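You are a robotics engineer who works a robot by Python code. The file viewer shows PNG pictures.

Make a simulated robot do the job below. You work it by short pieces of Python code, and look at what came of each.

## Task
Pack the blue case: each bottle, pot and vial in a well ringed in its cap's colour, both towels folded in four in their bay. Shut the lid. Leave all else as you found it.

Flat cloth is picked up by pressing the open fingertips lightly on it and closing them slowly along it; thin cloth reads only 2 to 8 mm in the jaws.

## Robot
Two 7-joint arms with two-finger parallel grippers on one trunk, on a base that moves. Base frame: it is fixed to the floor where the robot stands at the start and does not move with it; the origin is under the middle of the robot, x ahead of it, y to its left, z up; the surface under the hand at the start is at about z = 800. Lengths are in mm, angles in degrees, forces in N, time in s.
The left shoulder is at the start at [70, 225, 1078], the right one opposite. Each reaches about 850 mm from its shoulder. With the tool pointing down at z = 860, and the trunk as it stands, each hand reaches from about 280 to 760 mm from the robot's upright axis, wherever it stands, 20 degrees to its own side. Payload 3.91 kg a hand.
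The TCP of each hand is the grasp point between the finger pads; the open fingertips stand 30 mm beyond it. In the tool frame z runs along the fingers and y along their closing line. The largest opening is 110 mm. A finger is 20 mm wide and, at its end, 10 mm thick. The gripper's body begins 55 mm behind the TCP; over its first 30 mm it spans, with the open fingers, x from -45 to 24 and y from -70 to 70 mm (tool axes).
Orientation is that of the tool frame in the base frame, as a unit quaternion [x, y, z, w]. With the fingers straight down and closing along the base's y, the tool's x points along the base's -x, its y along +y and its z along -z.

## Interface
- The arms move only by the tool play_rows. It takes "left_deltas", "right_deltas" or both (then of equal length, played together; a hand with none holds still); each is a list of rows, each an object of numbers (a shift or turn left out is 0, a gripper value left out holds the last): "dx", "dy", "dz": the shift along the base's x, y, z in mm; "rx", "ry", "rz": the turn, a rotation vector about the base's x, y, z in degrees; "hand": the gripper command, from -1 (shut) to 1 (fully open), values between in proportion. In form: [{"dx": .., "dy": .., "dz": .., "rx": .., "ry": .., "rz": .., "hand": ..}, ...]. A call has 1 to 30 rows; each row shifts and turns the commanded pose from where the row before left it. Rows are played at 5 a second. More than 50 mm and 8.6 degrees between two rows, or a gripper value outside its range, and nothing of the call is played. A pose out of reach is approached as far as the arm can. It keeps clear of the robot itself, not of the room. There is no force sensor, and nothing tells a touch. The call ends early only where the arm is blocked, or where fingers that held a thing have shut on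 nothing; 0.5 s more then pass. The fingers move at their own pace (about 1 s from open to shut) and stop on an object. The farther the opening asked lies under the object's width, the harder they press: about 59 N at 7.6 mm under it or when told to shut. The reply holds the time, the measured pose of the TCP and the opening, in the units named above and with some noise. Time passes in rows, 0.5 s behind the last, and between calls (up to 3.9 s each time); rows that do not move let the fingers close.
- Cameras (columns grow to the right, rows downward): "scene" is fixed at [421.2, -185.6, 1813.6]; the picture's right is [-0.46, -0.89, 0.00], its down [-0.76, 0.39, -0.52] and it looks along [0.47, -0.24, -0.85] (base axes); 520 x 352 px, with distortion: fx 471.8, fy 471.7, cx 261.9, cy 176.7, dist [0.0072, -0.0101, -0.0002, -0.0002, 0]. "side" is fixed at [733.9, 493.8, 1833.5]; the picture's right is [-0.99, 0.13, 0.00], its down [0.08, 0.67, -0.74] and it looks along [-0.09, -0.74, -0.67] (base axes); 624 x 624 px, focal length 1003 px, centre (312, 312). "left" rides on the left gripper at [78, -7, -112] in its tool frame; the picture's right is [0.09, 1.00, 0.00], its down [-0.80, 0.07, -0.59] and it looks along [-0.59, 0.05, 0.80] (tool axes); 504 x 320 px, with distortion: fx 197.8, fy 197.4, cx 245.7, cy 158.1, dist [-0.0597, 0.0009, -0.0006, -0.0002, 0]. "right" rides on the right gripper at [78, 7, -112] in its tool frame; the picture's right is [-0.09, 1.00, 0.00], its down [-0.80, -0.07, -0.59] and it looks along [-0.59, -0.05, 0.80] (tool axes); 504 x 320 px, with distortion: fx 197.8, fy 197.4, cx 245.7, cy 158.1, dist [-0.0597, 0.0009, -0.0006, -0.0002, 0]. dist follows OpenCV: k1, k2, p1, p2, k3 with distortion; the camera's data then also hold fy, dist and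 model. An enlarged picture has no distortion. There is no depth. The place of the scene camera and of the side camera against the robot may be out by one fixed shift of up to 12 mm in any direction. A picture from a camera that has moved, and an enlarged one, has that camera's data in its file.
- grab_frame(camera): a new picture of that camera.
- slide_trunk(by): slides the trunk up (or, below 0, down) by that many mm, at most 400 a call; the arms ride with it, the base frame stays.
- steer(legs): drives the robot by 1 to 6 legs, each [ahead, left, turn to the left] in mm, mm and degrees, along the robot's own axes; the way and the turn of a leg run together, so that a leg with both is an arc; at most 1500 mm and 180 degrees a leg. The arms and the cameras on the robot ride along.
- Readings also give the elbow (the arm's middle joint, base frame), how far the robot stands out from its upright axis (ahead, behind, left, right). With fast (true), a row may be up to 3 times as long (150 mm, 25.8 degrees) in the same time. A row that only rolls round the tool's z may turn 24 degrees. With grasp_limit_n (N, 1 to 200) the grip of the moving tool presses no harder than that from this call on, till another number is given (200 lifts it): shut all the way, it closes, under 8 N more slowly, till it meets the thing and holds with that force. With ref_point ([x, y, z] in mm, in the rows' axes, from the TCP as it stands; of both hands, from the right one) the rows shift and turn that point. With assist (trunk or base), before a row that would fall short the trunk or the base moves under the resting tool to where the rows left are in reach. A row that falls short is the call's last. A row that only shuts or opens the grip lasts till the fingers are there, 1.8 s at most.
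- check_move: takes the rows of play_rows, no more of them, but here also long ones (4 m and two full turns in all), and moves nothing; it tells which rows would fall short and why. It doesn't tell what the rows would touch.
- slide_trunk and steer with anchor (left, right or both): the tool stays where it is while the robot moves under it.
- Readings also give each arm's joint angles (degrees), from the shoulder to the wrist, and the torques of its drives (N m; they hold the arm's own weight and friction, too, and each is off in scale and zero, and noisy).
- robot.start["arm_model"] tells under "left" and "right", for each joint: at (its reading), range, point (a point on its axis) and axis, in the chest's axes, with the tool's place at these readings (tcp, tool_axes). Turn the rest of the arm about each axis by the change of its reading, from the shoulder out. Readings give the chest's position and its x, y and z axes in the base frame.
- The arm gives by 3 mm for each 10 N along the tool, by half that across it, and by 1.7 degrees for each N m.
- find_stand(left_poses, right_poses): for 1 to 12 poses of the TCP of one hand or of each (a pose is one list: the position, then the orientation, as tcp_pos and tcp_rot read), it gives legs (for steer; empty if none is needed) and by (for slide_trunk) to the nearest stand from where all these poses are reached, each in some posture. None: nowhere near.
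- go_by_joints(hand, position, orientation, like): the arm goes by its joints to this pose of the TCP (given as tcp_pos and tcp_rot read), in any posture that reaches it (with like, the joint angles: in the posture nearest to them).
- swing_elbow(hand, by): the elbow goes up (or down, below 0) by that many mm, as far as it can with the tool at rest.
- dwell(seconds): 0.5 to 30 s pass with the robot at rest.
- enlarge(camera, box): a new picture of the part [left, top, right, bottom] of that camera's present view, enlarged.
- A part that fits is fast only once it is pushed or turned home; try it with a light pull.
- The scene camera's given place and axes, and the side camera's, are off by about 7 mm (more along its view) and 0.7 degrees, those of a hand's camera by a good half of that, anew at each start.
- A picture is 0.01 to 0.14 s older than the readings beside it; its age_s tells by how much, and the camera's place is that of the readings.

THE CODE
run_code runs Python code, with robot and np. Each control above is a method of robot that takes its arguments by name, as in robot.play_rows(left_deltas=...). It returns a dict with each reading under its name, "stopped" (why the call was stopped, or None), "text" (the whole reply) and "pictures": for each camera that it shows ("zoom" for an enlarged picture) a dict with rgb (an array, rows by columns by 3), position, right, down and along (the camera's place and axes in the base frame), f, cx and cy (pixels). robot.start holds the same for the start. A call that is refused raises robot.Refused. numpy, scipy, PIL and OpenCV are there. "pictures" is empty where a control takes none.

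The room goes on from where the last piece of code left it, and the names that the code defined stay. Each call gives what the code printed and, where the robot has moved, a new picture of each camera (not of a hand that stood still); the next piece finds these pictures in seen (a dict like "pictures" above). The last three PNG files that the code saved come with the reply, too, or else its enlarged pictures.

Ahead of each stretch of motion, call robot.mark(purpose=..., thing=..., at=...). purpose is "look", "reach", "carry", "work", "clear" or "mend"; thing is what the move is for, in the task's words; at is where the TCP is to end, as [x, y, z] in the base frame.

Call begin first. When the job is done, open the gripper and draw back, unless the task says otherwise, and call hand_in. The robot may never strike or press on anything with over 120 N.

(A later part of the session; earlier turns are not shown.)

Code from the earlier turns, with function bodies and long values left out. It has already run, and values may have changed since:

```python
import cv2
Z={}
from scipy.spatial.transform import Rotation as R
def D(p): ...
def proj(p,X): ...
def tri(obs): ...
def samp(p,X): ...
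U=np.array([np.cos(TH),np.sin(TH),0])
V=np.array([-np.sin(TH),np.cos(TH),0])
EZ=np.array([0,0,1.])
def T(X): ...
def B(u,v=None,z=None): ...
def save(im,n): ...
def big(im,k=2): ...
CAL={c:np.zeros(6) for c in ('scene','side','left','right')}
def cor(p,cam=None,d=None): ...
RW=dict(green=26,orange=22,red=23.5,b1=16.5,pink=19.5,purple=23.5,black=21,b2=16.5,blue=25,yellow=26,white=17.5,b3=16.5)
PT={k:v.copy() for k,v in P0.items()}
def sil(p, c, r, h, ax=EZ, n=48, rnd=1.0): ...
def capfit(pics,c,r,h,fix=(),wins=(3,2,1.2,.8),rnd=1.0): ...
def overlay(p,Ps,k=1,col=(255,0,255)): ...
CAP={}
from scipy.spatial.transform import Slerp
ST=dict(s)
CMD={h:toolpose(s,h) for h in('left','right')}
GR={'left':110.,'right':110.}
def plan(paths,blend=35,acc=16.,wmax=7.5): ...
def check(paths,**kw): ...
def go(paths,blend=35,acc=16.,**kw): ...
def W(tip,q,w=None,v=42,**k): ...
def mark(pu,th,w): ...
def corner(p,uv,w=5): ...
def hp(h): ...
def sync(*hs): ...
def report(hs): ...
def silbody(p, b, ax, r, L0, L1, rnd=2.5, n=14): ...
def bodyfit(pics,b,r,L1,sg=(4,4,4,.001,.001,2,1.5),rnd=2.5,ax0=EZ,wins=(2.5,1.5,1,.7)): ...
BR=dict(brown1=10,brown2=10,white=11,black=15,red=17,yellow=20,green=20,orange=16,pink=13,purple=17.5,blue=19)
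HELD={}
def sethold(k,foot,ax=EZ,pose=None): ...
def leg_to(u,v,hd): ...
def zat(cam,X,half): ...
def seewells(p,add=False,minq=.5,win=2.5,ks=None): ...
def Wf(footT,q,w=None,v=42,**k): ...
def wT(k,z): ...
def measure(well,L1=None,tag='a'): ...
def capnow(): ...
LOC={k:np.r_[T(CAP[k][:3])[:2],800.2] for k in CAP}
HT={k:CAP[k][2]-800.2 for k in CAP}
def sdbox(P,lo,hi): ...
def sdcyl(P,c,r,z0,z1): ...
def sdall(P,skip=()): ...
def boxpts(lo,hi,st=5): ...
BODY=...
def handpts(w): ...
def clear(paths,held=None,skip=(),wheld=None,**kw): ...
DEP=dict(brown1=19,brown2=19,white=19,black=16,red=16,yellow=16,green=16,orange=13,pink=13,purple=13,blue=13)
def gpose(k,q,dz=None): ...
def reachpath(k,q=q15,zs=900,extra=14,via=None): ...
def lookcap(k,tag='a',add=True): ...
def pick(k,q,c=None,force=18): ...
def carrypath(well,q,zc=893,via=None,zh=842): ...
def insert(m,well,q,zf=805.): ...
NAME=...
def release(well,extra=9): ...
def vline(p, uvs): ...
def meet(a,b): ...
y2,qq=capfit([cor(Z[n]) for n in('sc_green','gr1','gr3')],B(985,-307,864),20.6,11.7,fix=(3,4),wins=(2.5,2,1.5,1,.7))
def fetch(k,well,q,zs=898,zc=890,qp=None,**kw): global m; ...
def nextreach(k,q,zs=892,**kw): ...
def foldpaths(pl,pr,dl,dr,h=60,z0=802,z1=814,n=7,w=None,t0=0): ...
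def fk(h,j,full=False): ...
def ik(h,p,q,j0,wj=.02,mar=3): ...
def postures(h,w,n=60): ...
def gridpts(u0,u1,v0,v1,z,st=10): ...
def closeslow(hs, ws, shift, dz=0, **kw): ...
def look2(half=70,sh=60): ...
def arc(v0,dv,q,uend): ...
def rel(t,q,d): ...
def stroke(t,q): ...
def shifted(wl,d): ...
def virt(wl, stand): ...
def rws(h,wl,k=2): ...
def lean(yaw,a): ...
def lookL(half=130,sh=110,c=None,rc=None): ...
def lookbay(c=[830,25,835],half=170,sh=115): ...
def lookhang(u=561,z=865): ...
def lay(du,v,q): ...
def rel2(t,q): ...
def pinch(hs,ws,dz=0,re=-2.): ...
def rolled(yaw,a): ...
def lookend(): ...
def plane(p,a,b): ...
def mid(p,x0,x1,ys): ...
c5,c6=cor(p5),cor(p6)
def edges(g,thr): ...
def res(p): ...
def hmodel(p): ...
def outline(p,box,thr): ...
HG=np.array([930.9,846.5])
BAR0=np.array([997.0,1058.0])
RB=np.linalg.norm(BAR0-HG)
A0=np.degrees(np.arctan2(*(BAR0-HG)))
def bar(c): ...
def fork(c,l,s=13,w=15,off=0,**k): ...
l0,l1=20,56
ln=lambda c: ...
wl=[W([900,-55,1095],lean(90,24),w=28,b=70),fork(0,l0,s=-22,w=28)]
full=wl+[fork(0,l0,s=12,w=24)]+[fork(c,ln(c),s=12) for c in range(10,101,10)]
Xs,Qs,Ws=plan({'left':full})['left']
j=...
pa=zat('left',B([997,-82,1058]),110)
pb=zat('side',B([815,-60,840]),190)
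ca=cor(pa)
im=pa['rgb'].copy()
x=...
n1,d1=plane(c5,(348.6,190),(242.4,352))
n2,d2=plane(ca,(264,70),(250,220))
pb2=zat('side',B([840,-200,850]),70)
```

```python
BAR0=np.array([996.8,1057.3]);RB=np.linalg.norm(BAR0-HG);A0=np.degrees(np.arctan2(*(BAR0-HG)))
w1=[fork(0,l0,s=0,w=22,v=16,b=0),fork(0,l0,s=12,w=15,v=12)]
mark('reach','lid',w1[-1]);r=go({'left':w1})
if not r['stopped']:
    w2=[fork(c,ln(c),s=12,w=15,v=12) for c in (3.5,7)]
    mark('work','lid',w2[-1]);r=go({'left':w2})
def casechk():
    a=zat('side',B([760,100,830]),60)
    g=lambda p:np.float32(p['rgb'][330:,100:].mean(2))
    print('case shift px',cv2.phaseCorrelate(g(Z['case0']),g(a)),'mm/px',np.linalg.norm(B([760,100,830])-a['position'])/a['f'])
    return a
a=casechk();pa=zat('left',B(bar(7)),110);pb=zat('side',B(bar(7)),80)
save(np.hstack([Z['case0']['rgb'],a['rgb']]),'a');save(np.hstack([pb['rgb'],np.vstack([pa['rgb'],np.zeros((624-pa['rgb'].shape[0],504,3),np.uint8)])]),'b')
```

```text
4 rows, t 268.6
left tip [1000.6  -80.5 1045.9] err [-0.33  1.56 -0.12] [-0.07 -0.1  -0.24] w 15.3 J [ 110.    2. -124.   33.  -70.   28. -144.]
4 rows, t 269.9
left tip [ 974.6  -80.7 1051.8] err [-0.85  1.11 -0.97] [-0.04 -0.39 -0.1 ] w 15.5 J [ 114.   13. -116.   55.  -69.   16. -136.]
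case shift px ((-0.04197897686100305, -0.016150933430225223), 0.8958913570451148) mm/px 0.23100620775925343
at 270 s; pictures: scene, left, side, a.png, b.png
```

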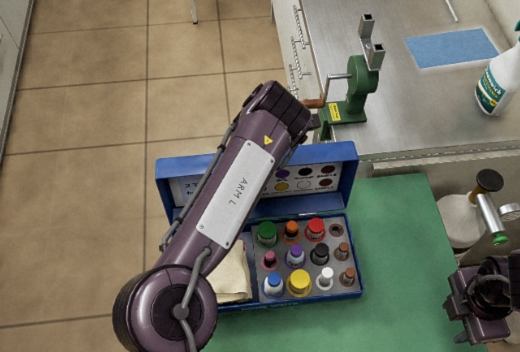

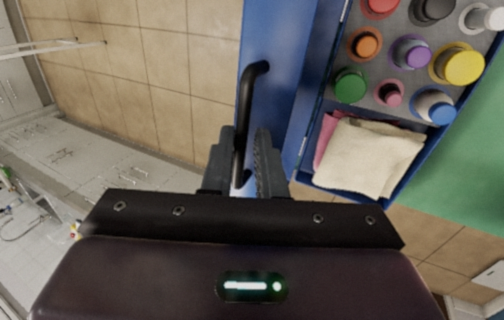

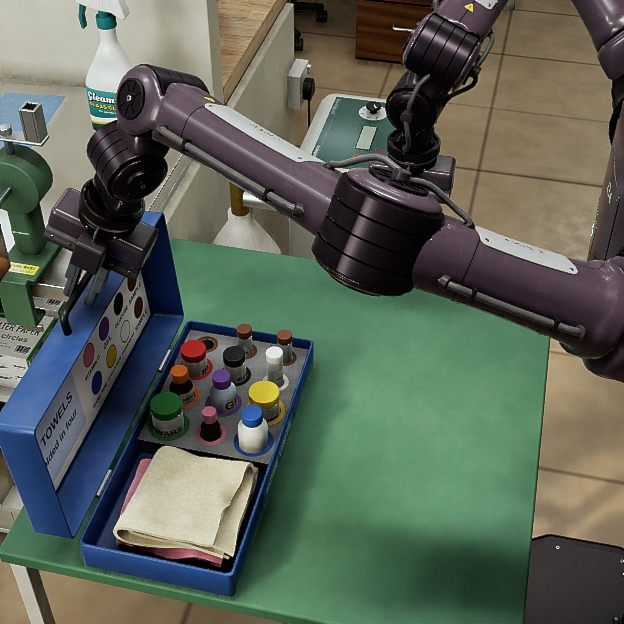

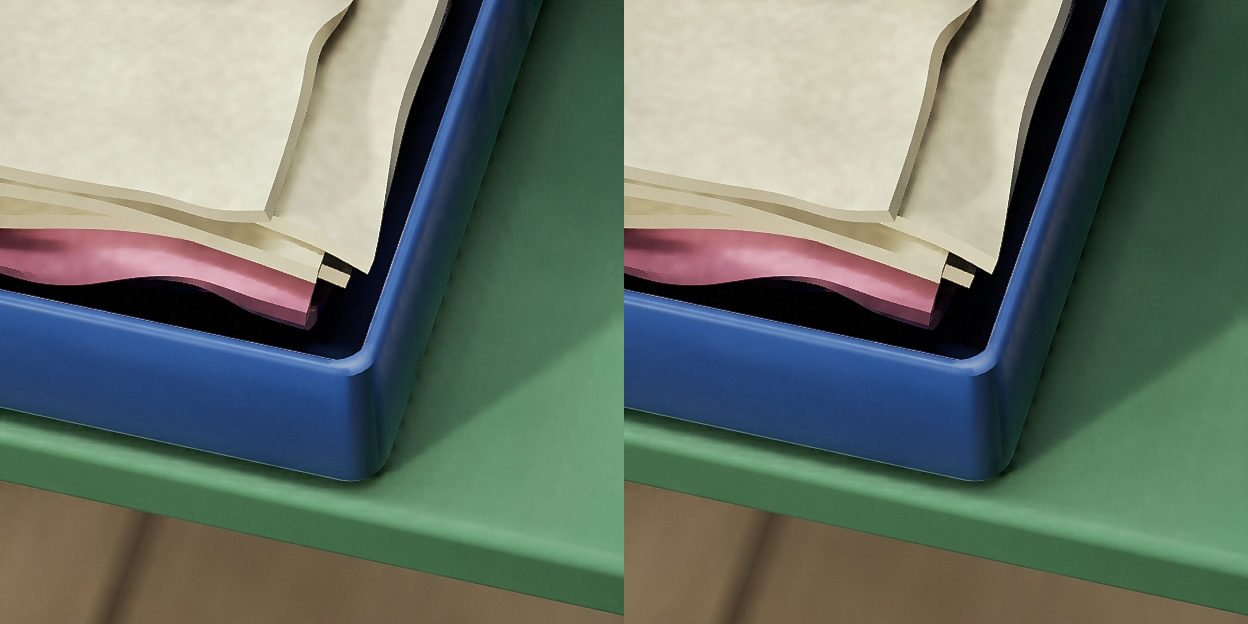

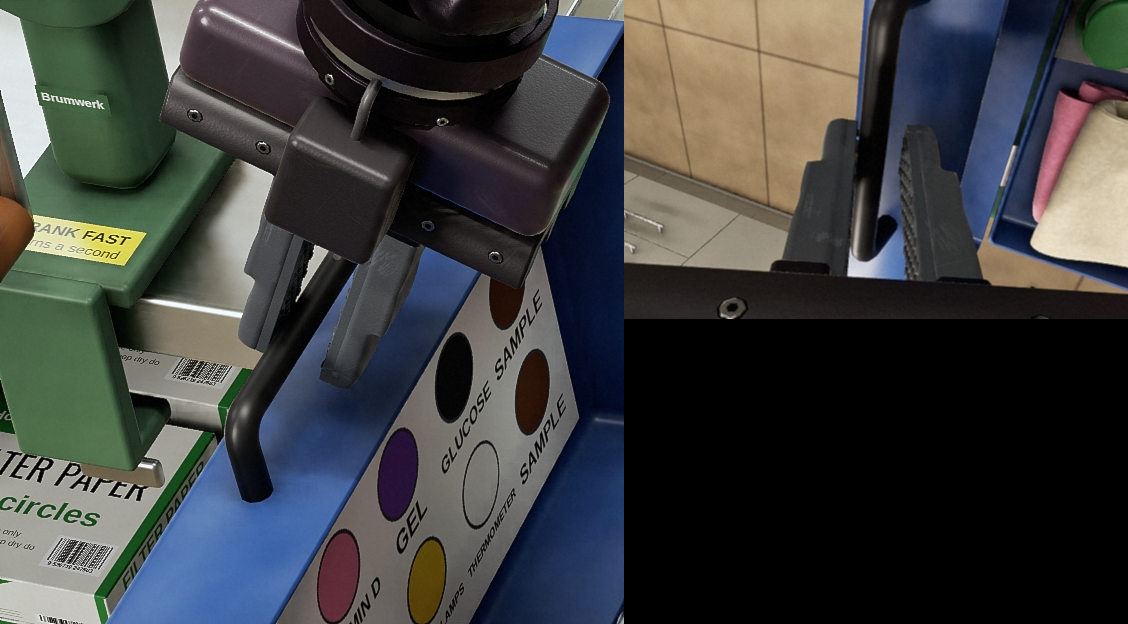

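```python
w2=[fork(c,ln(c),s=13,w=15,v=28 if c<76 else 18) for c in np.linspace(12,90,14)]
mark('work','lid',w2[-1]);r=go({'left':w2},acc=10)
a=casechk();pa=zat('left',B(bar(90)),140);pb=zat('side',B([860,-60,860]),230);pc=zat('scene',B([950,-80,800]),120)
save(pb['rgb'],'a');save(pa['rgb'],'b');save(pc['rgb'],'c')
```

```text
16 rows, t 274.0
left tip [729.6 -78.7 904.4] err [-0.72  0.86  0.02] [ 0.04  0.17 -0.24] w 15.3 J [ 104.   37. -126.  134.  -64.  -62.  -88.]
case shift px ((-0.01555094192190154, 0.0012366730148016813), 0.8530943032723886) mm/px 0.23100620775925343
at 274 s; pictures: scene, left, side, a.png, b.png, c.png
```

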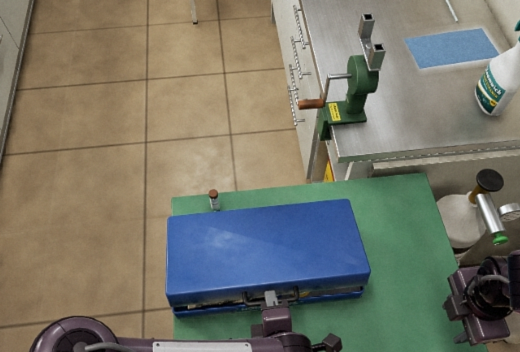

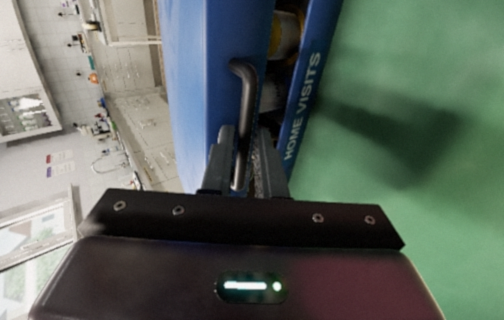

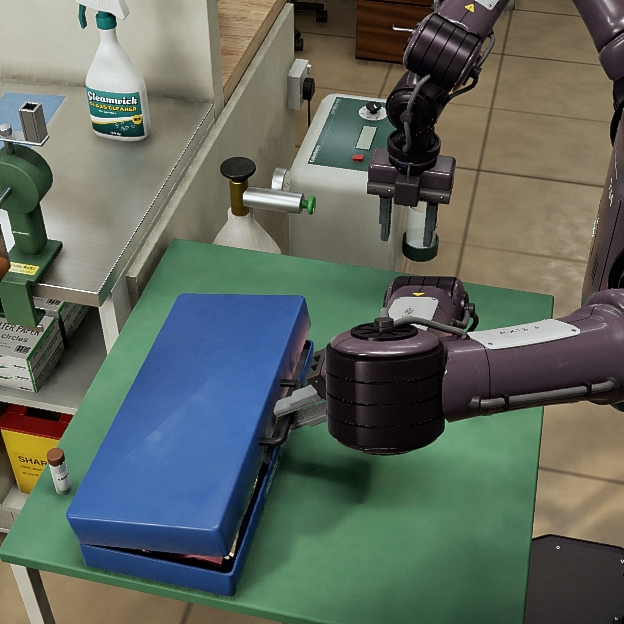

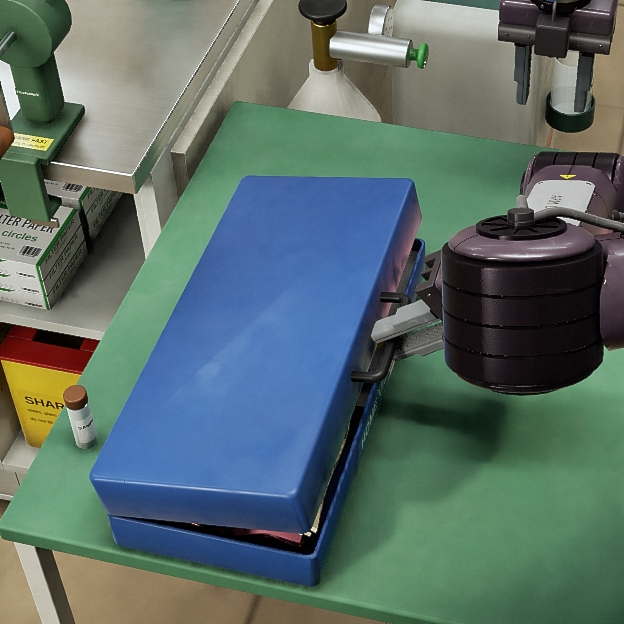

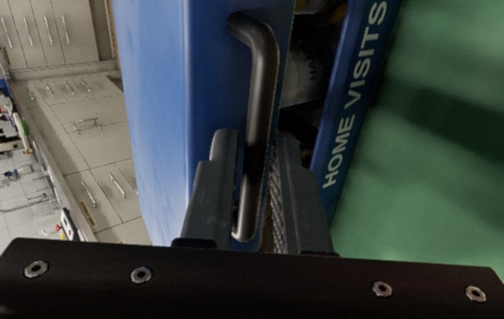

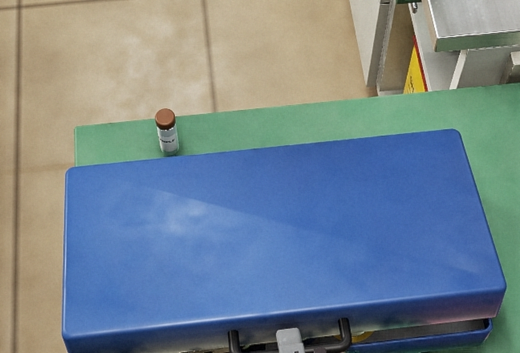

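```python
pv1=zat('side',B([990,15,835]),52);pv2=zat('scene',B([990,15,835]),43)
save(np.hstack([pv1['rgb'],np.vstack([pv2['rgb'],np.zeros((624-pv2['rgb'].shape[0],520,3),np.uint8)])]),'a')
ps=zat('side',B([985,-230,810]),130);save(ps['rgb'],'b')
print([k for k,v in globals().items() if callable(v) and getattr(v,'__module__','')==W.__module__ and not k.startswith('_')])
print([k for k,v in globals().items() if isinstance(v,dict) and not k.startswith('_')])
print('LOC',LOC);print('CAP',CAP);print('BR',BR,'HT',HT)
```

```text
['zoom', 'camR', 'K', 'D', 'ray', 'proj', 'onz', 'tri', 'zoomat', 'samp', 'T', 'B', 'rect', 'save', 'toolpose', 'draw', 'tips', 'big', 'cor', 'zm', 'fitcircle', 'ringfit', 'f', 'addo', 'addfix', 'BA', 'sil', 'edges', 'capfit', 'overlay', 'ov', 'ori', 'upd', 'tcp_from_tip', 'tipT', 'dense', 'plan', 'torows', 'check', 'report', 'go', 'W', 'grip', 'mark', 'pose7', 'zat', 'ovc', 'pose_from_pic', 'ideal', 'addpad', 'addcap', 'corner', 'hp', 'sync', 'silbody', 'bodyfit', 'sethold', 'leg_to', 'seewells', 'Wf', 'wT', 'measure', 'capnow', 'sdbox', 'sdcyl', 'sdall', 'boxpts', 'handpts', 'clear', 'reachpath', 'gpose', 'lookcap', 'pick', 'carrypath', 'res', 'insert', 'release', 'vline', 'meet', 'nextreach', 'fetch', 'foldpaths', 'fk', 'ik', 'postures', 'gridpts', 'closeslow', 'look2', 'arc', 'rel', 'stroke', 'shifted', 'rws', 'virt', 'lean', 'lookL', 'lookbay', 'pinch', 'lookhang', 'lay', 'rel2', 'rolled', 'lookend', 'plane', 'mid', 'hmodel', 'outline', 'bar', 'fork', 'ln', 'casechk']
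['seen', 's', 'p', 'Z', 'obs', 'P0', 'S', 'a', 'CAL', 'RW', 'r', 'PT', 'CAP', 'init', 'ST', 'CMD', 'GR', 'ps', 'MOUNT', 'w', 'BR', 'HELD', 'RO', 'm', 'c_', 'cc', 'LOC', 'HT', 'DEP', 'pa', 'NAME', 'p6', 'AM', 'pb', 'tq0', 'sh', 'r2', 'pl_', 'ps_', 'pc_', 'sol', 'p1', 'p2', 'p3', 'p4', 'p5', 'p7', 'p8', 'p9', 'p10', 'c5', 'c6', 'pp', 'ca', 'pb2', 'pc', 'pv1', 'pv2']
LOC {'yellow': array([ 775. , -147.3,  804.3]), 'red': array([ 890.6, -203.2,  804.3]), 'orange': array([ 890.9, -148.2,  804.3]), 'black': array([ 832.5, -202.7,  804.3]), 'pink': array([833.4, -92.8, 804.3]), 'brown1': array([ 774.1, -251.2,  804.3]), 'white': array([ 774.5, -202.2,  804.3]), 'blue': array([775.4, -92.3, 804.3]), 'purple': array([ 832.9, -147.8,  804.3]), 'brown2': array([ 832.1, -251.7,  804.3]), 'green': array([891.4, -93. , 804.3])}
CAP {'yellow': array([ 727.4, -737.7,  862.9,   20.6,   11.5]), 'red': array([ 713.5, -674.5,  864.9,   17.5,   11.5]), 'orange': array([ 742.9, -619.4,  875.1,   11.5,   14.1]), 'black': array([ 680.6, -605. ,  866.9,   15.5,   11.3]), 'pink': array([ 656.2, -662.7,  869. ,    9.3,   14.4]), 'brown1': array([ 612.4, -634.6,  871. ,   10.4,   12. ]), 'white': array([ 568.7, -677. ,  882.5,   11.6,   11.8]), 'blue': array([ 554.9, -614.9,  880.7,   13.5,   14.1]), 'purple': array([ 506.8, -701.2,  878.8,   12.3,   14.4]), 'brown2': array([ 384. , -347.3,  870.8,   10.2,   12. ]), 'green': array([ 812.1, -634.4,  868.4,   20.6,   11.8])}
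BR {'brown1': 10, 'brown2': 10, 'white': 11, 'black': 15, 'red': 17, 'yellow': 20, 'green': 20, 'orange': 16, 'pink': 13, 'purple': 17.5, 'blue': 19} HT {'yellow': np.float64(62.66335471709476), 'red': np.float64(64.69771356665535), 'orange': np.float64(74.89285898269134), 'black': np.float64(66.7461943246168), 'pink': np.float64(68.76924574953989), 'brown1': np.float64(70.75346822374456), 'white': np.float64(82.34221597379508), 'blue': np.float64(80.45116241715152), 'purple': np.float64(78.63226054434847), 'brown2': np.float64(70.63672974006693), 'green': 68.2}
at 274 s; pictures: a.png, b.png
```

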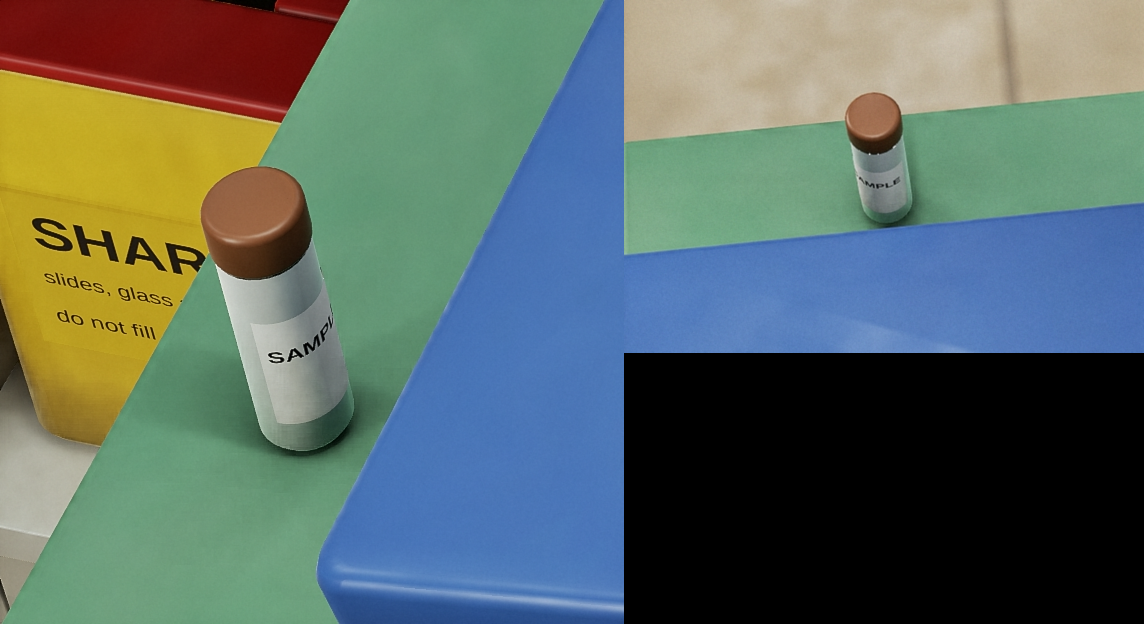

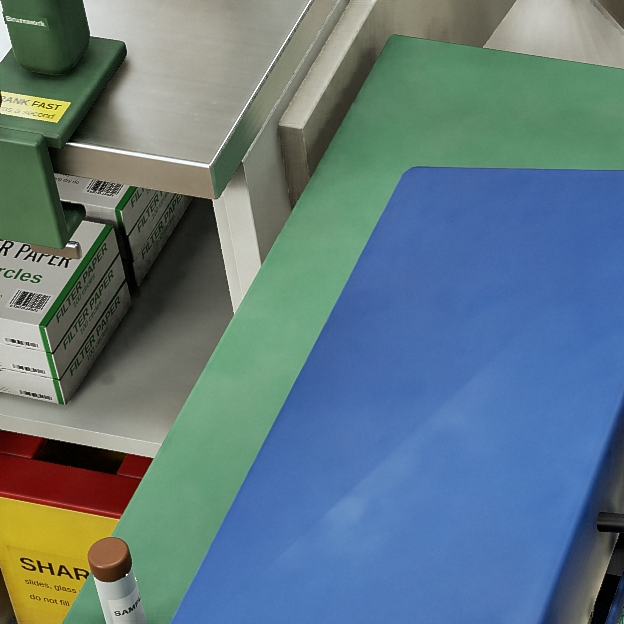

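```python
print(RW);print(DEP);print(HELD);print(NAME)
X,e=tri([(cor(pv1),(252,202)),(cor(pv2),(873-624,115))]);print(T(X),e)
```

```text
{'green': 26, 'orange': 22, 'red': 23.5, 'b1': 16.5, 'pink': 19.5, 'purple': 23.5, 'black': 21, 'b2': 16.5, 'blue': 25, 'yellow': 26, 'white': 17.5, 'b3': 16.5}
{'brown1': 19, 'brown2': 19, 'white': 19, 'black': 16, 'red': 16, 'yellow': 16, 'green': 16, 'orange': 13, 'pink': 13, 'purple': 13, 'blue': 13}
{'k': 'white', 'foot': array([18.5, -0.1, 90.5]), 'ax': array([-0.3,  0. , -1. ])}
{'red': 'red-capped pot', 'green': 'green-capped pot', 'yellow': 'yellow-capped pot', 'black': 'black-capped pot', 'orange': 'orange-capped bottle', 'pink': 'pink-capped bottle', 'purple': 'purple-capped bottle', 'blue': 'blue-capped bottle', 'white': 'white-capped vial', 'brown1': 'brown-capped vial'}
[997.2  16.7 872.2] [0.1 0.1]
at 274 s; pictures: none, as the robot has not moved
```

```python
x,qq=capfit([cor(pv1),cor(pv2)],B([997.2,16.7,871]),10.3,12,wins=(2,1.2,.8));print(T(x[:3]),x[3:],qq,'b1',T(PT['w_b1']))
CAP['brown3']=np.r_[x[:3],10.3,12];BR['brown3']=10;HT['brown3']=70.7;DEP['brown3']=19;NAME['brown3']='brown-capped vial'
def forkR(c,l,sd,vb=-108,s=12,w=15,**k):
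    q=lean(90,l);q=R.from_rotvec(q.apply([0,1,0])*np.radians(sd))*q
    z=T(q.apply([0,0,1]));b=bar(c)+[0,vb+82,0]
    return W(b+s*z,q,w=w,**k)
print(T(forkR(0,20,20)['q'].apply([0,0,1])),T(forkR(0,20,-20)['q'].apply([0,0,1])))
print(ST['right_joint angles'])
for sg in (1,):
  for la,sa in((20,20),(25,20),(25,28),(28,25),(30,20),(22,35)):
    sd=sa*np.sign(T(forkR(0,20,20)['q'].apply([0,0,1]))[1])
    j=np.array(ST['right_joint angles']);out=[]
    for c in (100,80,60,40,20,10,0):
        w=forkR(c,la+(56-la)*c/100,sd);j,e=ik('right',w['p'],w['q'],j)
        if c in(100,0): out.append((j.round(),round(e,1)))
    print(la,sa,out)
```

```text
Traceback (most recent call last):
  File "code112", line 1, in <module>
    x,qq=capfit([cor(pv1),cor(pv2)],B([997.2,16.7,871]),10.3,12,wins=(2,1.2,.8));print(T(x[:3]),x[3:],qq,'b1',T(PT['w_b1']))
         ~~~~~~^^^^^^^^^^^^^^^^^^^^^^^^^^^^^^^^^^^^^^^^^^^^^^^^^^^^^^^^^^^^^^^^^
  File "code9", line 31, in capfit
    P,N=sil(p,x[:3],x[3],x[4],rnd=rnd);t,ok=edges(p,P,N,w);E.append((P+N*t[:,None],N,ok))
                                            ~~~~~^^^^^^^^^
TypeError: edges() takes 2 positional arguments but 4 were given
at 274 s; pictures: none, as the robot has not moved
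```

```python
import linecache
src=''.join(linecache.getlines('code9'));i=src.index('def edges');j_=src.index('\ndef ',i+5);print(src[i:j_]);exec(src[i:j_])
```

```text
at 274 s; pictures: none, as the robot has not moved
```

```python
x,qq=capfit([cor(pv1),cor(pv2)],B([997.2,16.7,871]),10.3,12,wins=(2,1.2,.8));print(T(x[:3]),x[3:],qq,'b1',T(PT['w_b1']))
CAP['brown3']=np.r_[x[:3],10.3,12];BR['brown3']=10;HT['brown3']=70.7;DEP['brown3']=19;NAME['brown3']='brown-capped vial'
def forkR(c,l,sd,vb=-108,s=12,w=15,**k):
    q=lean(90,l);q=R.from_rotvec(q.apply([0,1,0])*np.radians(sd))*q
    z=T(q.apply([0,0,1]));b=bar(c)+[0,vb+82,0]
    return W(b+s*z,q,w=w,**k)
SG=np.sign(T(forkR(0,20,20)['q'].apply([0,0,1]))[1]);print(SG,T(forkR(0,20,20*SG)['q'].apply([0,0,1])))
print(ST['right_joint angles'])
for la,sa in((20,20),(25,20),(25,28),(28,25),(30,20),(22,35),(30,30)):
    sd=sa*SG
    j=np.array(ST['right_joint angles']);out=[]
    for c in (100,80,60,40,20,10,0):
        w=forkR(c,la+(56-la)*c/100,sd);j,e=ik('right',w['p'],w['q'],j)
        if c in(100,0): out.append((j.round(),round(e,1)))
    print(la,sa,out)
```

```text
[997.2  16.8 871.7] [10.5 11.2] [1.0, 0.94] b1 [ 890.1 -252.2  830.1]
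-1.0 [ 0.3  0.3 -0.9]
[133.4, 43.4, -126.4, 130.0, -67.1, 20.3, 81.0]
20 20 [(array([ 100.,   -7., -127.,  109.,  -47.,  -60.,   99.]), np.float64(0.0)), (array([ 106.,  -20., -144.,   20.,  -30.,   53.,   79.]), np.float64(8.0))]
25 20 [(array([ 100.,   -7., -127.,  109.,  -47.,  -60.,   99.]), np.float64(0.0)), (array([ 106.,  -20., -138.,   22.,  -37.,   46.,   71.]), np.float64(0.0))]
25 28 [(array([ 108.,   -7., -138.,  113.,  -18.,  -59.,   86.]), np.float64(0.0)), (array([ 108.,  -11., -134.,   34.,  -25.,   41.,   76.]), np.float64(0.0))]
28 25 [(array([ 105.,   -6., -134.,  112.,  -29.,  -60.,   90.]), np.float64(0.0)), (array([ 109.,  -11., -129.,   36.,  -33.,   35.,   69.]), np.float64(0.0))]
30 20 [(array([ 100.,   -7., -127.,  109.,  -47.,  -60.,   99.]), np.float64(0.0)), (array([ 107.,  -14., -124.,   31.,  -44.,   29.,   61.]), np.float64(0.0))]
22 35 [(array([ 103.,    2., -144.,  113.,   13.,  -56.,   55.]), np.float64(0.1)), (array([ 106.,   -8., -132.,   32.,  -20.,   46.,   76.]), np.float64(0.0))]
30 30 [(array([ 109.,   -8., -142.,  113.,  -11.,  -58.,   82.]), np.float64(0.0)), (array([ 111.,   -6., -133.,   45.,  -20.,   32.,   77.]), np.float64(0.0))]
at 274 s; pictures: none, as the robot has not moved
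```

```python
pg=zat('side',B([835,117,860]),105);cg=cor(pg)
def rectv(p,v,u0,u1,z0,z1,s=5):
    uu=np.arange(u1,u0,-1/s);zz=np.arange(z1,z0,-1/s)
    G=uu[None,:,None]*U+v*V+zz[:,None,None]*EZ
    im=np.ascontiguousarray(np.nan_to_num(samp(p,G)).astype(np.uint8))
    for a in range(int(np.ceil(u0/20)*20),int(u1),20):
        cv2.putText(im,str(a),(int((u1-a)*s)-14,12),0,.4,(255,255,0),1)
        for b in range(int(np.ceil(z0/10)*10),int(z1),10): cv2.drawMarker(im,(int((u1-a)*s),int((z1-b)*s)),(255,0,0),0,5,1)
    for b in range(int(np.ceil(z0/10)*10),int(z1),10): cv2.putText(im,str(b),(2,int((z1-b)*s)+4),0,.4,(255,255,0),1)
    return im
save(rectv(cg,117.5,720,960,795,935),'a')
```

```text
at 274 s; pictures: a.png
```

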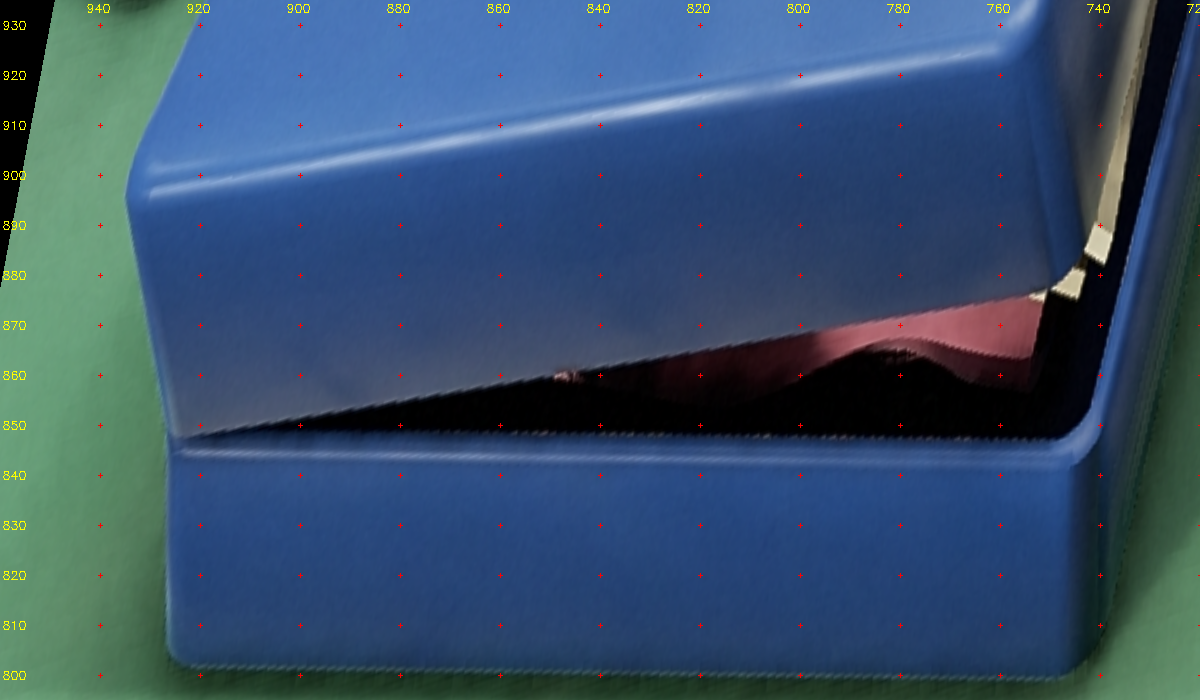

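```python
LIDC=[100.3]
def lidframe(P,c):
    a=np.radians(100.3-c);du=P[...,0]-HG[0];dz=P[...,2]-HG[1]
    return np.stack([du*np.cos(a)-dz*np.sin(a),P[...,1],du*np.sin(a)+dz*np.cos(a)],-1)   # back to the shut pose
def sdall(P,skip=()):
    o={}
    for k,c in LOC.items():
        if k in skip: continue
        top=c[2]+HT[k];o[k]=np.minimum(sdcyl(P,c,CAP[k][3],c[2],top),sdcyl(P,c,BR[k],c[2],top-CAP[k][4]-3))
    o['wall']=np.minimum.reduce([sdbox(P,[738,-281,800],[744,117,847]),sdbox(P,[921,-281,800],[928,117,847]),sdbox(P,[738,-281,800],[928,-275,847]),sdbox(P,[738,111,800],[928,117,847])])
    L=lidframe(P,LIDC[0])
    o['lid']=sdbox(L,[-192,-281,0],[-3,118,52])
    if 'handle' not in skip:
        b=lidframe(bar(0),0);o['handle']=np.minimum.reduce([np.hypot(np.hypot(L[...,0]-b[0],L[...,2]-b[2]),np.maximum(np.abs(L[...,1]+81)-50,0))-5]+[sdbox(L,[b[0],v-5,b[2]-5],[-192,v+5,b[2]+5]) for v in(-31,-131)])
    o['towel']=sdbox(P,[750,-50,800],[905,105,858]);o['table']=P[...,2]-800
    return o
print(lidframe(bar(0),0),lidframe(bar(50),50))
LOC['brown3']=np.r_[T(CAP['brown3'][:3])[:2],800.5]
qv=lean(180,24);zv=T(qv.apply([0,0,1]));gv=T(CAP['brown3'][:3])+[0,0,-7]+zv*13.5;print(gv)
wa=[fork(95,ln(95),s=13,w=16,v=14),fork(100.3,l1,s=13,w=18,v=8)]
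wb=[fork(100.3,l1,s=-28,w=22,v=25,b=16),W([720,-55,960],R.from_rotvec([0,0,0])*Slerp([0,1],R.concatenate([lean(90,56),qv]))(.22),w=30,b=60),W([955,14,945],qv,w=40,b=45),W(gv-zv*40,qv,w=40,v=25)]
c0=dict(CMD);g0=dict(GR);CMD['left']=(wa[-1]['p'],wa[-1]['q'])
clear({'left':wb+[W(gv,qv)]});CMD.update(c0)
r=check({'left':wa+wb+[W(gv,qv)]})
j=np.array(ST['left_joint angles']);Xs,Qs,Ws=plan({'left':wa+wb+[W(gv,qv)]})['left']
for k in range(0,len(Xs),3):
    j,e=ik('left',Xs[k],Qs[k],j);print(k,T(Xs[k]+Qs[k].apply([0,0,30])),j.round(),round(e,1))
print(BODY.min(0),BODY.max(0))
```

```text
[-219.2  -82.    27.1] [-219.2  -80.3   27.1]
[1002.7   16.8  852.4]
clear: [((2.7, 0.2), ('fing', 'handle')), ((6.6, 0.0), ('fing', 'lid')), ((9.7, 19.8), ('fing', 'brown3')), ((13.2, 21.0), ('body', 'lid'))]
24 rows: every row is in reach
0 [730.4 -79.5 904.5] [ 103.   36. -125.  133.  -64.  -62.  -88.] 0.0
3 [724.4 -79.5 878.3] [ 101.   32. -132.  131.  -58.  -70.  -87.] 0.0
6 [693.4 -78.3 890.7] [  82.   47. -113.  137.  -58.  -80. -107.] 0.1
9 [730.2 -53.6 950.4] [ 108.   39. -117.  136.  -81.  -50.  -59.] 0.0
12 [791.4 -32.3 955. ] [ 108.   45. -112.  122.  -72.  -36.  -62.] 0.0
15 [862.3 -11.2 950.2] [ 104.   43. -108.  102.  -67.  -23.  -59.] 0.0
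18 [931.8   7.7 944.5] [ 100.   37. -103.   77.  -66.   -9.  -56.] 0.0
21 [977.7  16.  904.2] [  94.   28. -104.   57.  -61.   -3.  -59.] 0.0
24 [1002.7   16.8  852.4] [  88.   20. -107.   42.  -54.    2.  -64.] 0.0
[ -48.  -70. -230.] [103.  70. -55.]
at 274 s; pictures: scene, side
```

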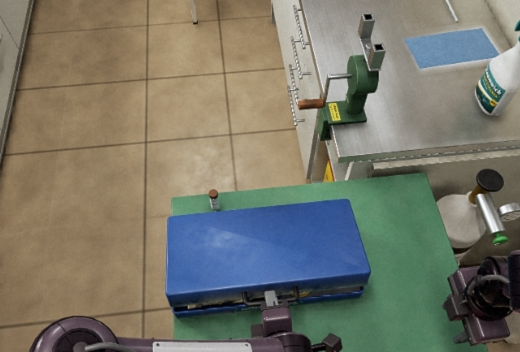

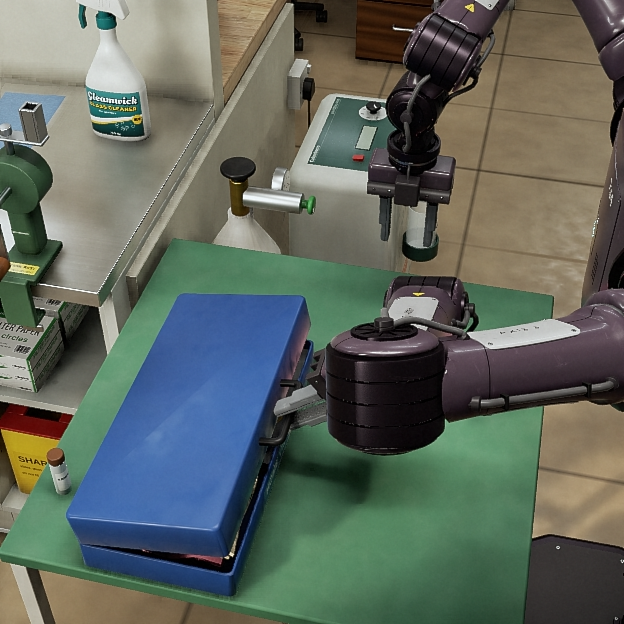

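```python
mark('work','lid',wa[-1]);r=go({'left':wa})
pg=zat('side',B([835,117,860]),105);save(rectv(cor(pg),117.5,720,960,795,935),'a')
if not r['stopped'] and np.linalg.norm(hp('left')[0]-CMD['left'][0])<2.5:
    mark('reach','brown-capped vial',W(gv,qv));r=go({'left':wb})
    a=zat('left',CAP['brown3'][:3]+[0,0,-10],70);x=CAP['brown3']
    y,qq=capfit([cor(a)],x[:3],x[3],x[4],fix=(2,3,4));print('map',T(x[:3]),'seen',T(y[:3]),qq)
    save(overlay(cor(a),[sil(cor(a),y[:3],y[3],y[4])[0]],1.5),'b');pv3=a
```

```text
5 rows, t 275.5
left tip [723.  -78.9 869.7] err [0.39 0.67 3.12] [-0.01 -0.57 -0.23] w 18.9 J [ 101.   31. -136.  131.  -51.  -73.  -91.]
at 276 s; pictures: scene, left, side, a.png
```

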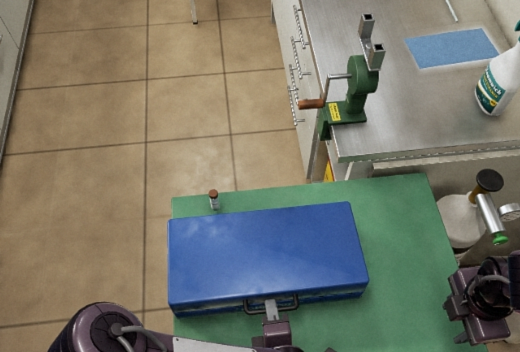

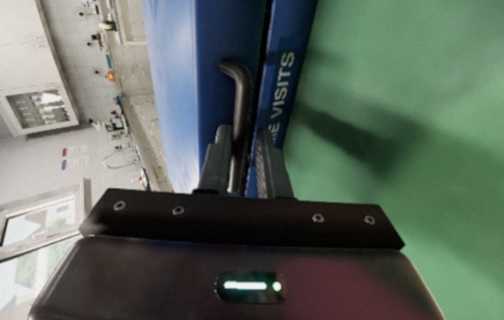

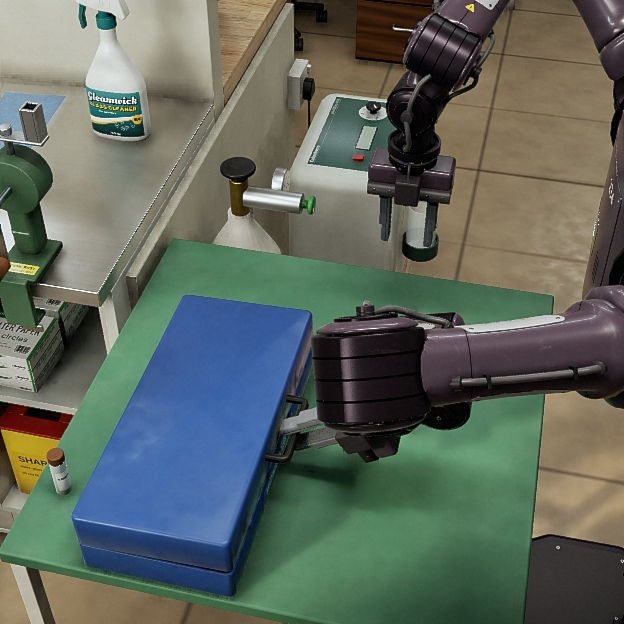

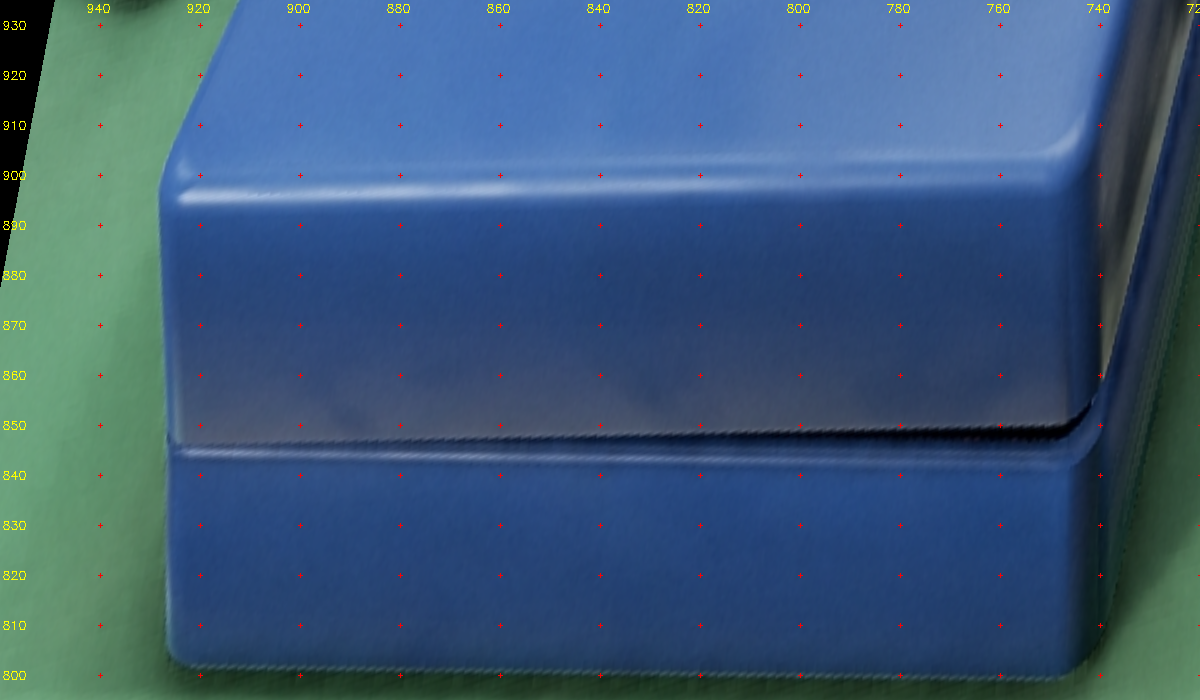

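```python
pa=zat('left',B([740,-120,850]),90);pc=zat('scene',B([740,-80,850]),105);pb=zat('side',B([745,30,850]),90)
save(pa['rgb'],'a');save(big(pc['rgb'],2) if False else cv2.resize(pc['rgb'],None,fx=2,fy=2,interpolation=cv2.INTER_CUBIC),'b');save(pb['rgb'],'c')
print({k:v for k,v in ST.items() if 'torq' in k})
```

```text
{'left_joint torques': [8.93, 0.43, 3.08, 1.98, -0.13, 0.56, 0.01], 'right_joint torques': [10.74, -2.81, 5.67, -3.02, -0.01, -0.01, 0.0]}
at 276 s; pictures: a.png, b.png, c.png
```

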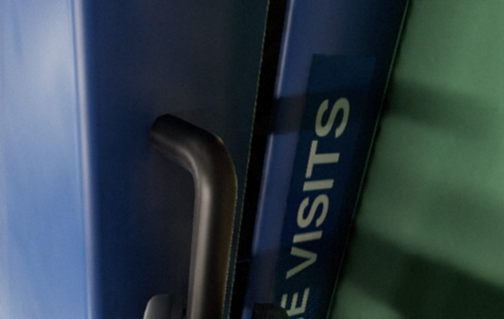

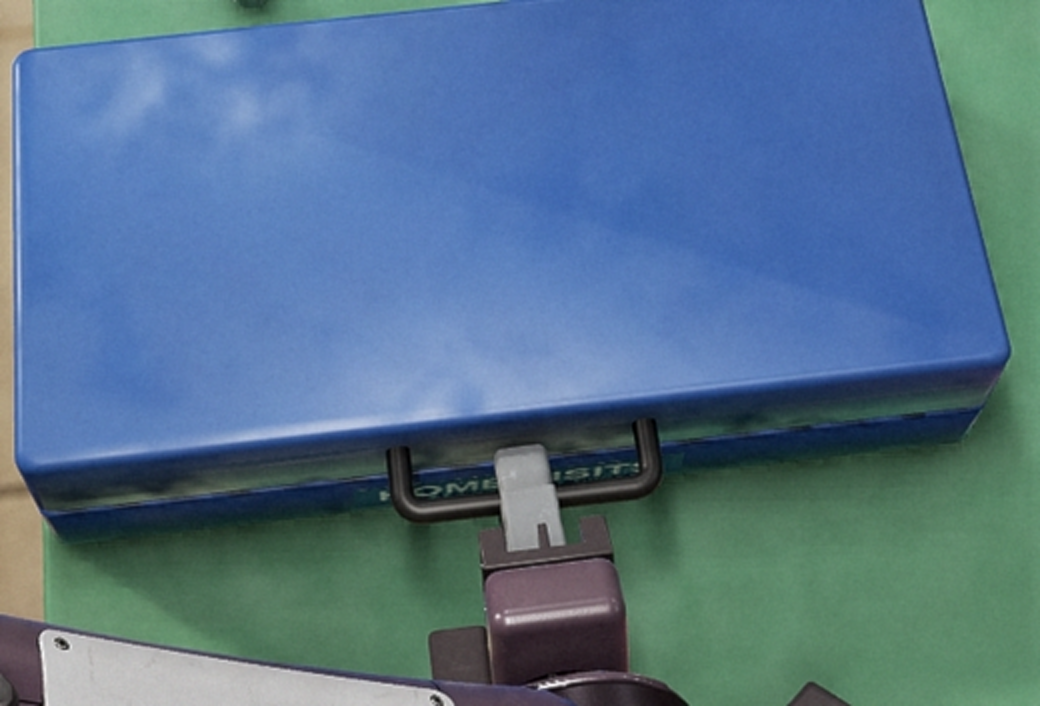

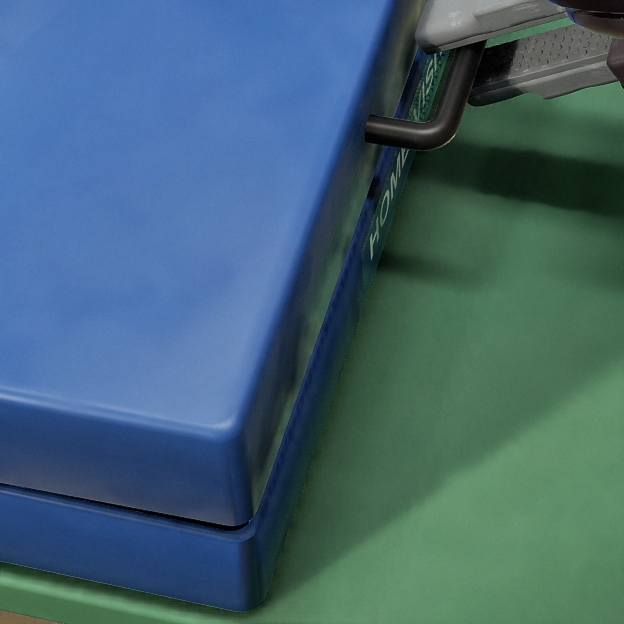

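```python
LIDC[0]=97.5
wb=[fork(98.5,l1,s=8,w=22,v=10,b=3),fork(98.5,l1,s=-28,w=24,v=25,b=16),W([720,-55,968],Slerp([0,1],R.concatenate([lean(90,56),qv]))(.22),w=30,b=60),W([955,14,948],qv,w=40,b=45),W(gv-zv*40,qv,w=40,v=25)]
clear({'left':wb});r=check({'left':wb})
if 'every row' in r['text']:
    mark('reach','brown-capped vial',W(gv,qv));r=go({'left':wb})
    a=zat('left',CAP['brown3'][:3]+[0,0,-10],70);x=CAP['brown3']
    y,qq=capfit([cor(a)],x[:3],x[3],x[4],fix=(2,3,4));print('map',T(x[:3]),'seen',T(y[:3]),qq)
    save(overlay(cor(a),[sil(cor(a),y[:3],y[3],y[4])[0]],1.5),'b');pv3=a
    pg=zat('side',B([835,117,860]),105);save(rectv(cor(pg),117.5,720,960,795,935),'a')
```

```text
clear: [((-3.5, 0.2), ('fing', 'handle')), ((7.3, 0.0), ('fing', 'lid'))]
20 rows: every row is in reach
20 rows, t 280.6
left tip [986.5  17.8 888.8] err [ 0.06  0.89 -0.11] [ 0.13 -0.01  0.03] w 38.5 J [  46.    5.    2.   62.  -34.  -83. -150.]
map [997.2  16.8 871.7] seen [998.1  14.4 871.7] [1.0]
at 281 s; pictures: scene, left, side, b.png, a.png
```

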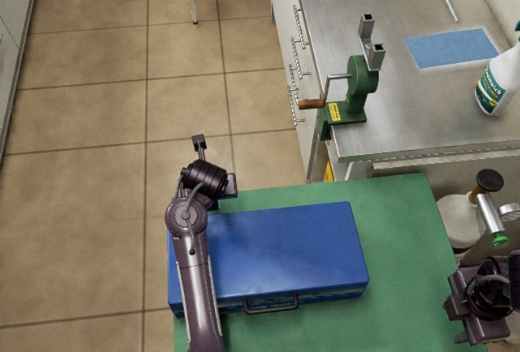

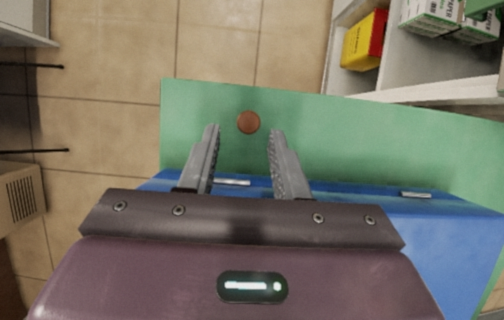

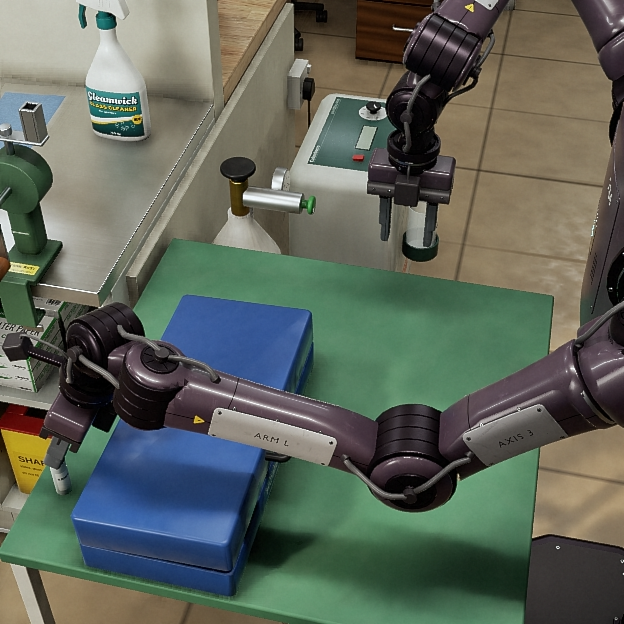

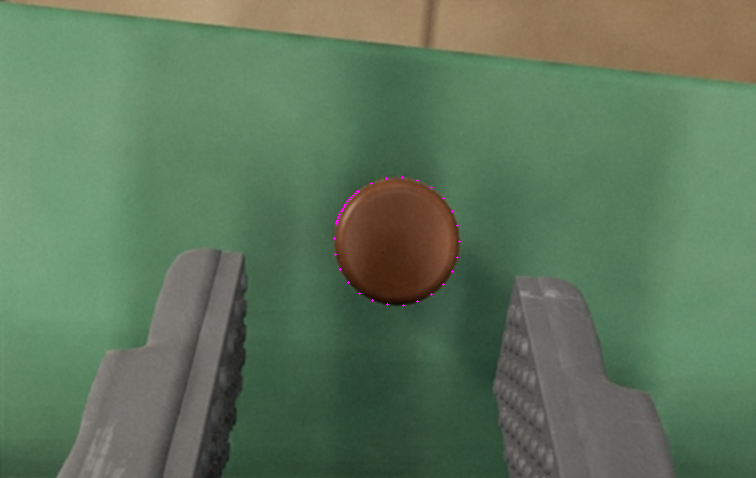

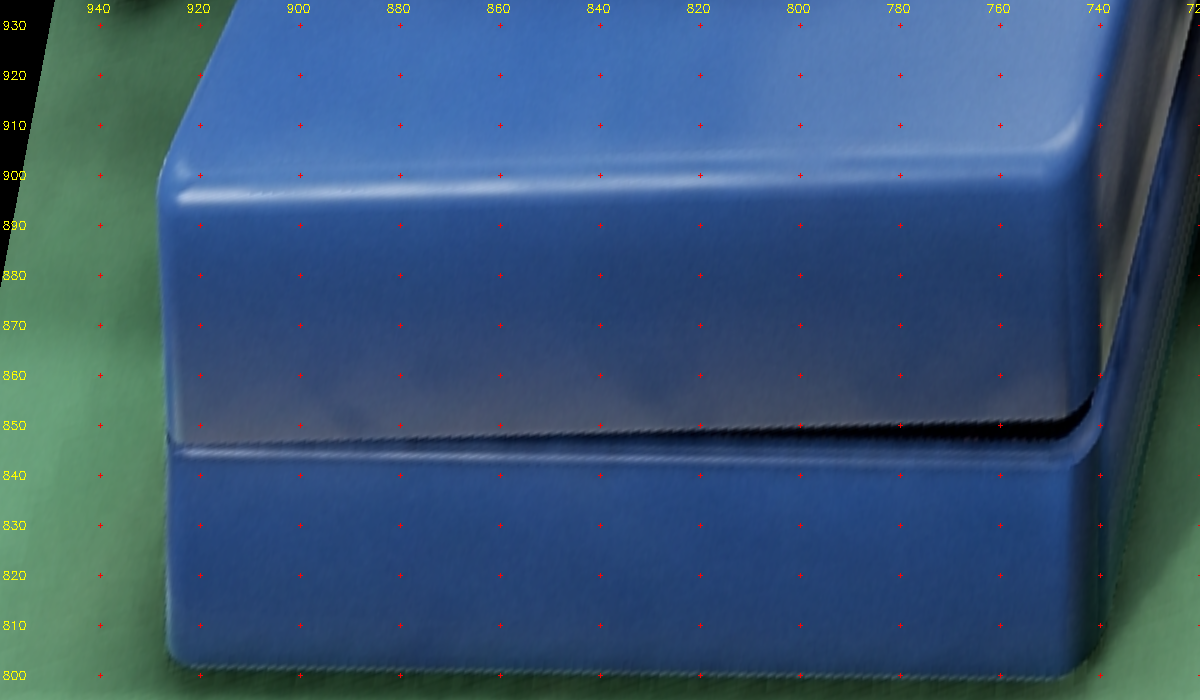

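```python
print(CAL['left'],CAL['right'])
P,qn=hp('left');wn=ST['left_gripper_width'];cv_=cor(pv3);im=pv3['rgb'].copy();im=cv2.resize(im,None,fx=2,fy=2,interpolation=cv2.INTER_CUBIC)
for sy in(1,-1):
    for zz in np.arange(-10,31,4):
        for xx,yy in((10,0),(10,10),(-10,0)):
            x_,y_=proj(cv_,P+qn.apply([xx,sy*(wn/2+yy),zz]));cv2.circle(im,(int(2*x_+.5),int(2*y_+.5)),2,(255,255,0) if xx>0 else (0,255,255),-1)
save(im,'a')
print('joints',T(fk('left',np.array(ST['left_joint angles']),True)[2]).round(),[ (k,T(np.array(v))) for k,v in ST.items() if 'elbow' in k])
print('cap in tool',qn.inv().apply(y[:3]-P),'map',qn.inv().apply(CAP['brown3'][:3]-P))
pf=zat('left',B([960,-120,820]),252);save(cv2.resize(pf['rgb'],None,fx=2,fy=2,interpolation=cv2.INTER_CUBIC),'b')
ph=zat('left',B([931,-80,846]),150);ch=cor(ph);im=cv2.resize(ph['rgb'],None,fx=2,fy=2,interpolation=cv2.INTER_CUBIC)
for X in([932.1,49,846.7],[931.5,8.7,846.9],[930.4,-171.5,846],[929.6,-211.9,846.2]):
    x_,y_=proj(ch,B(X));cv2.drawMarker(im,(int(2*x_),int(2*y_)),(255,0,0),0,10,1)
save(im,'c')
```

```text
[ 0.6 -3.2  1.  -0.3 -0.2  0.2] [-4.9  1.8 -2.8  0.1  0.1  0.2]
joints [[ 329.  -62. 1199.]
 [ 329.    8. 1199.]
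 [ 393.   16. 1137.]
 [ 556.   35. 1005.]
 [ 832.   57. 1075.]
 [ 894.   20. 1093.]
 [ 917.   20. 1043.]] [('left_elbow', array([ 554.4,   34.3, 1005. ])), ('right_elbow', array([ 502. , -639.2, 1348. ]))]
cap in tool [ 3.6  3.4 50.3] map [ 2.8  1.  50. ]
at 281 s; pictures: a.png, b.png, c.png
```

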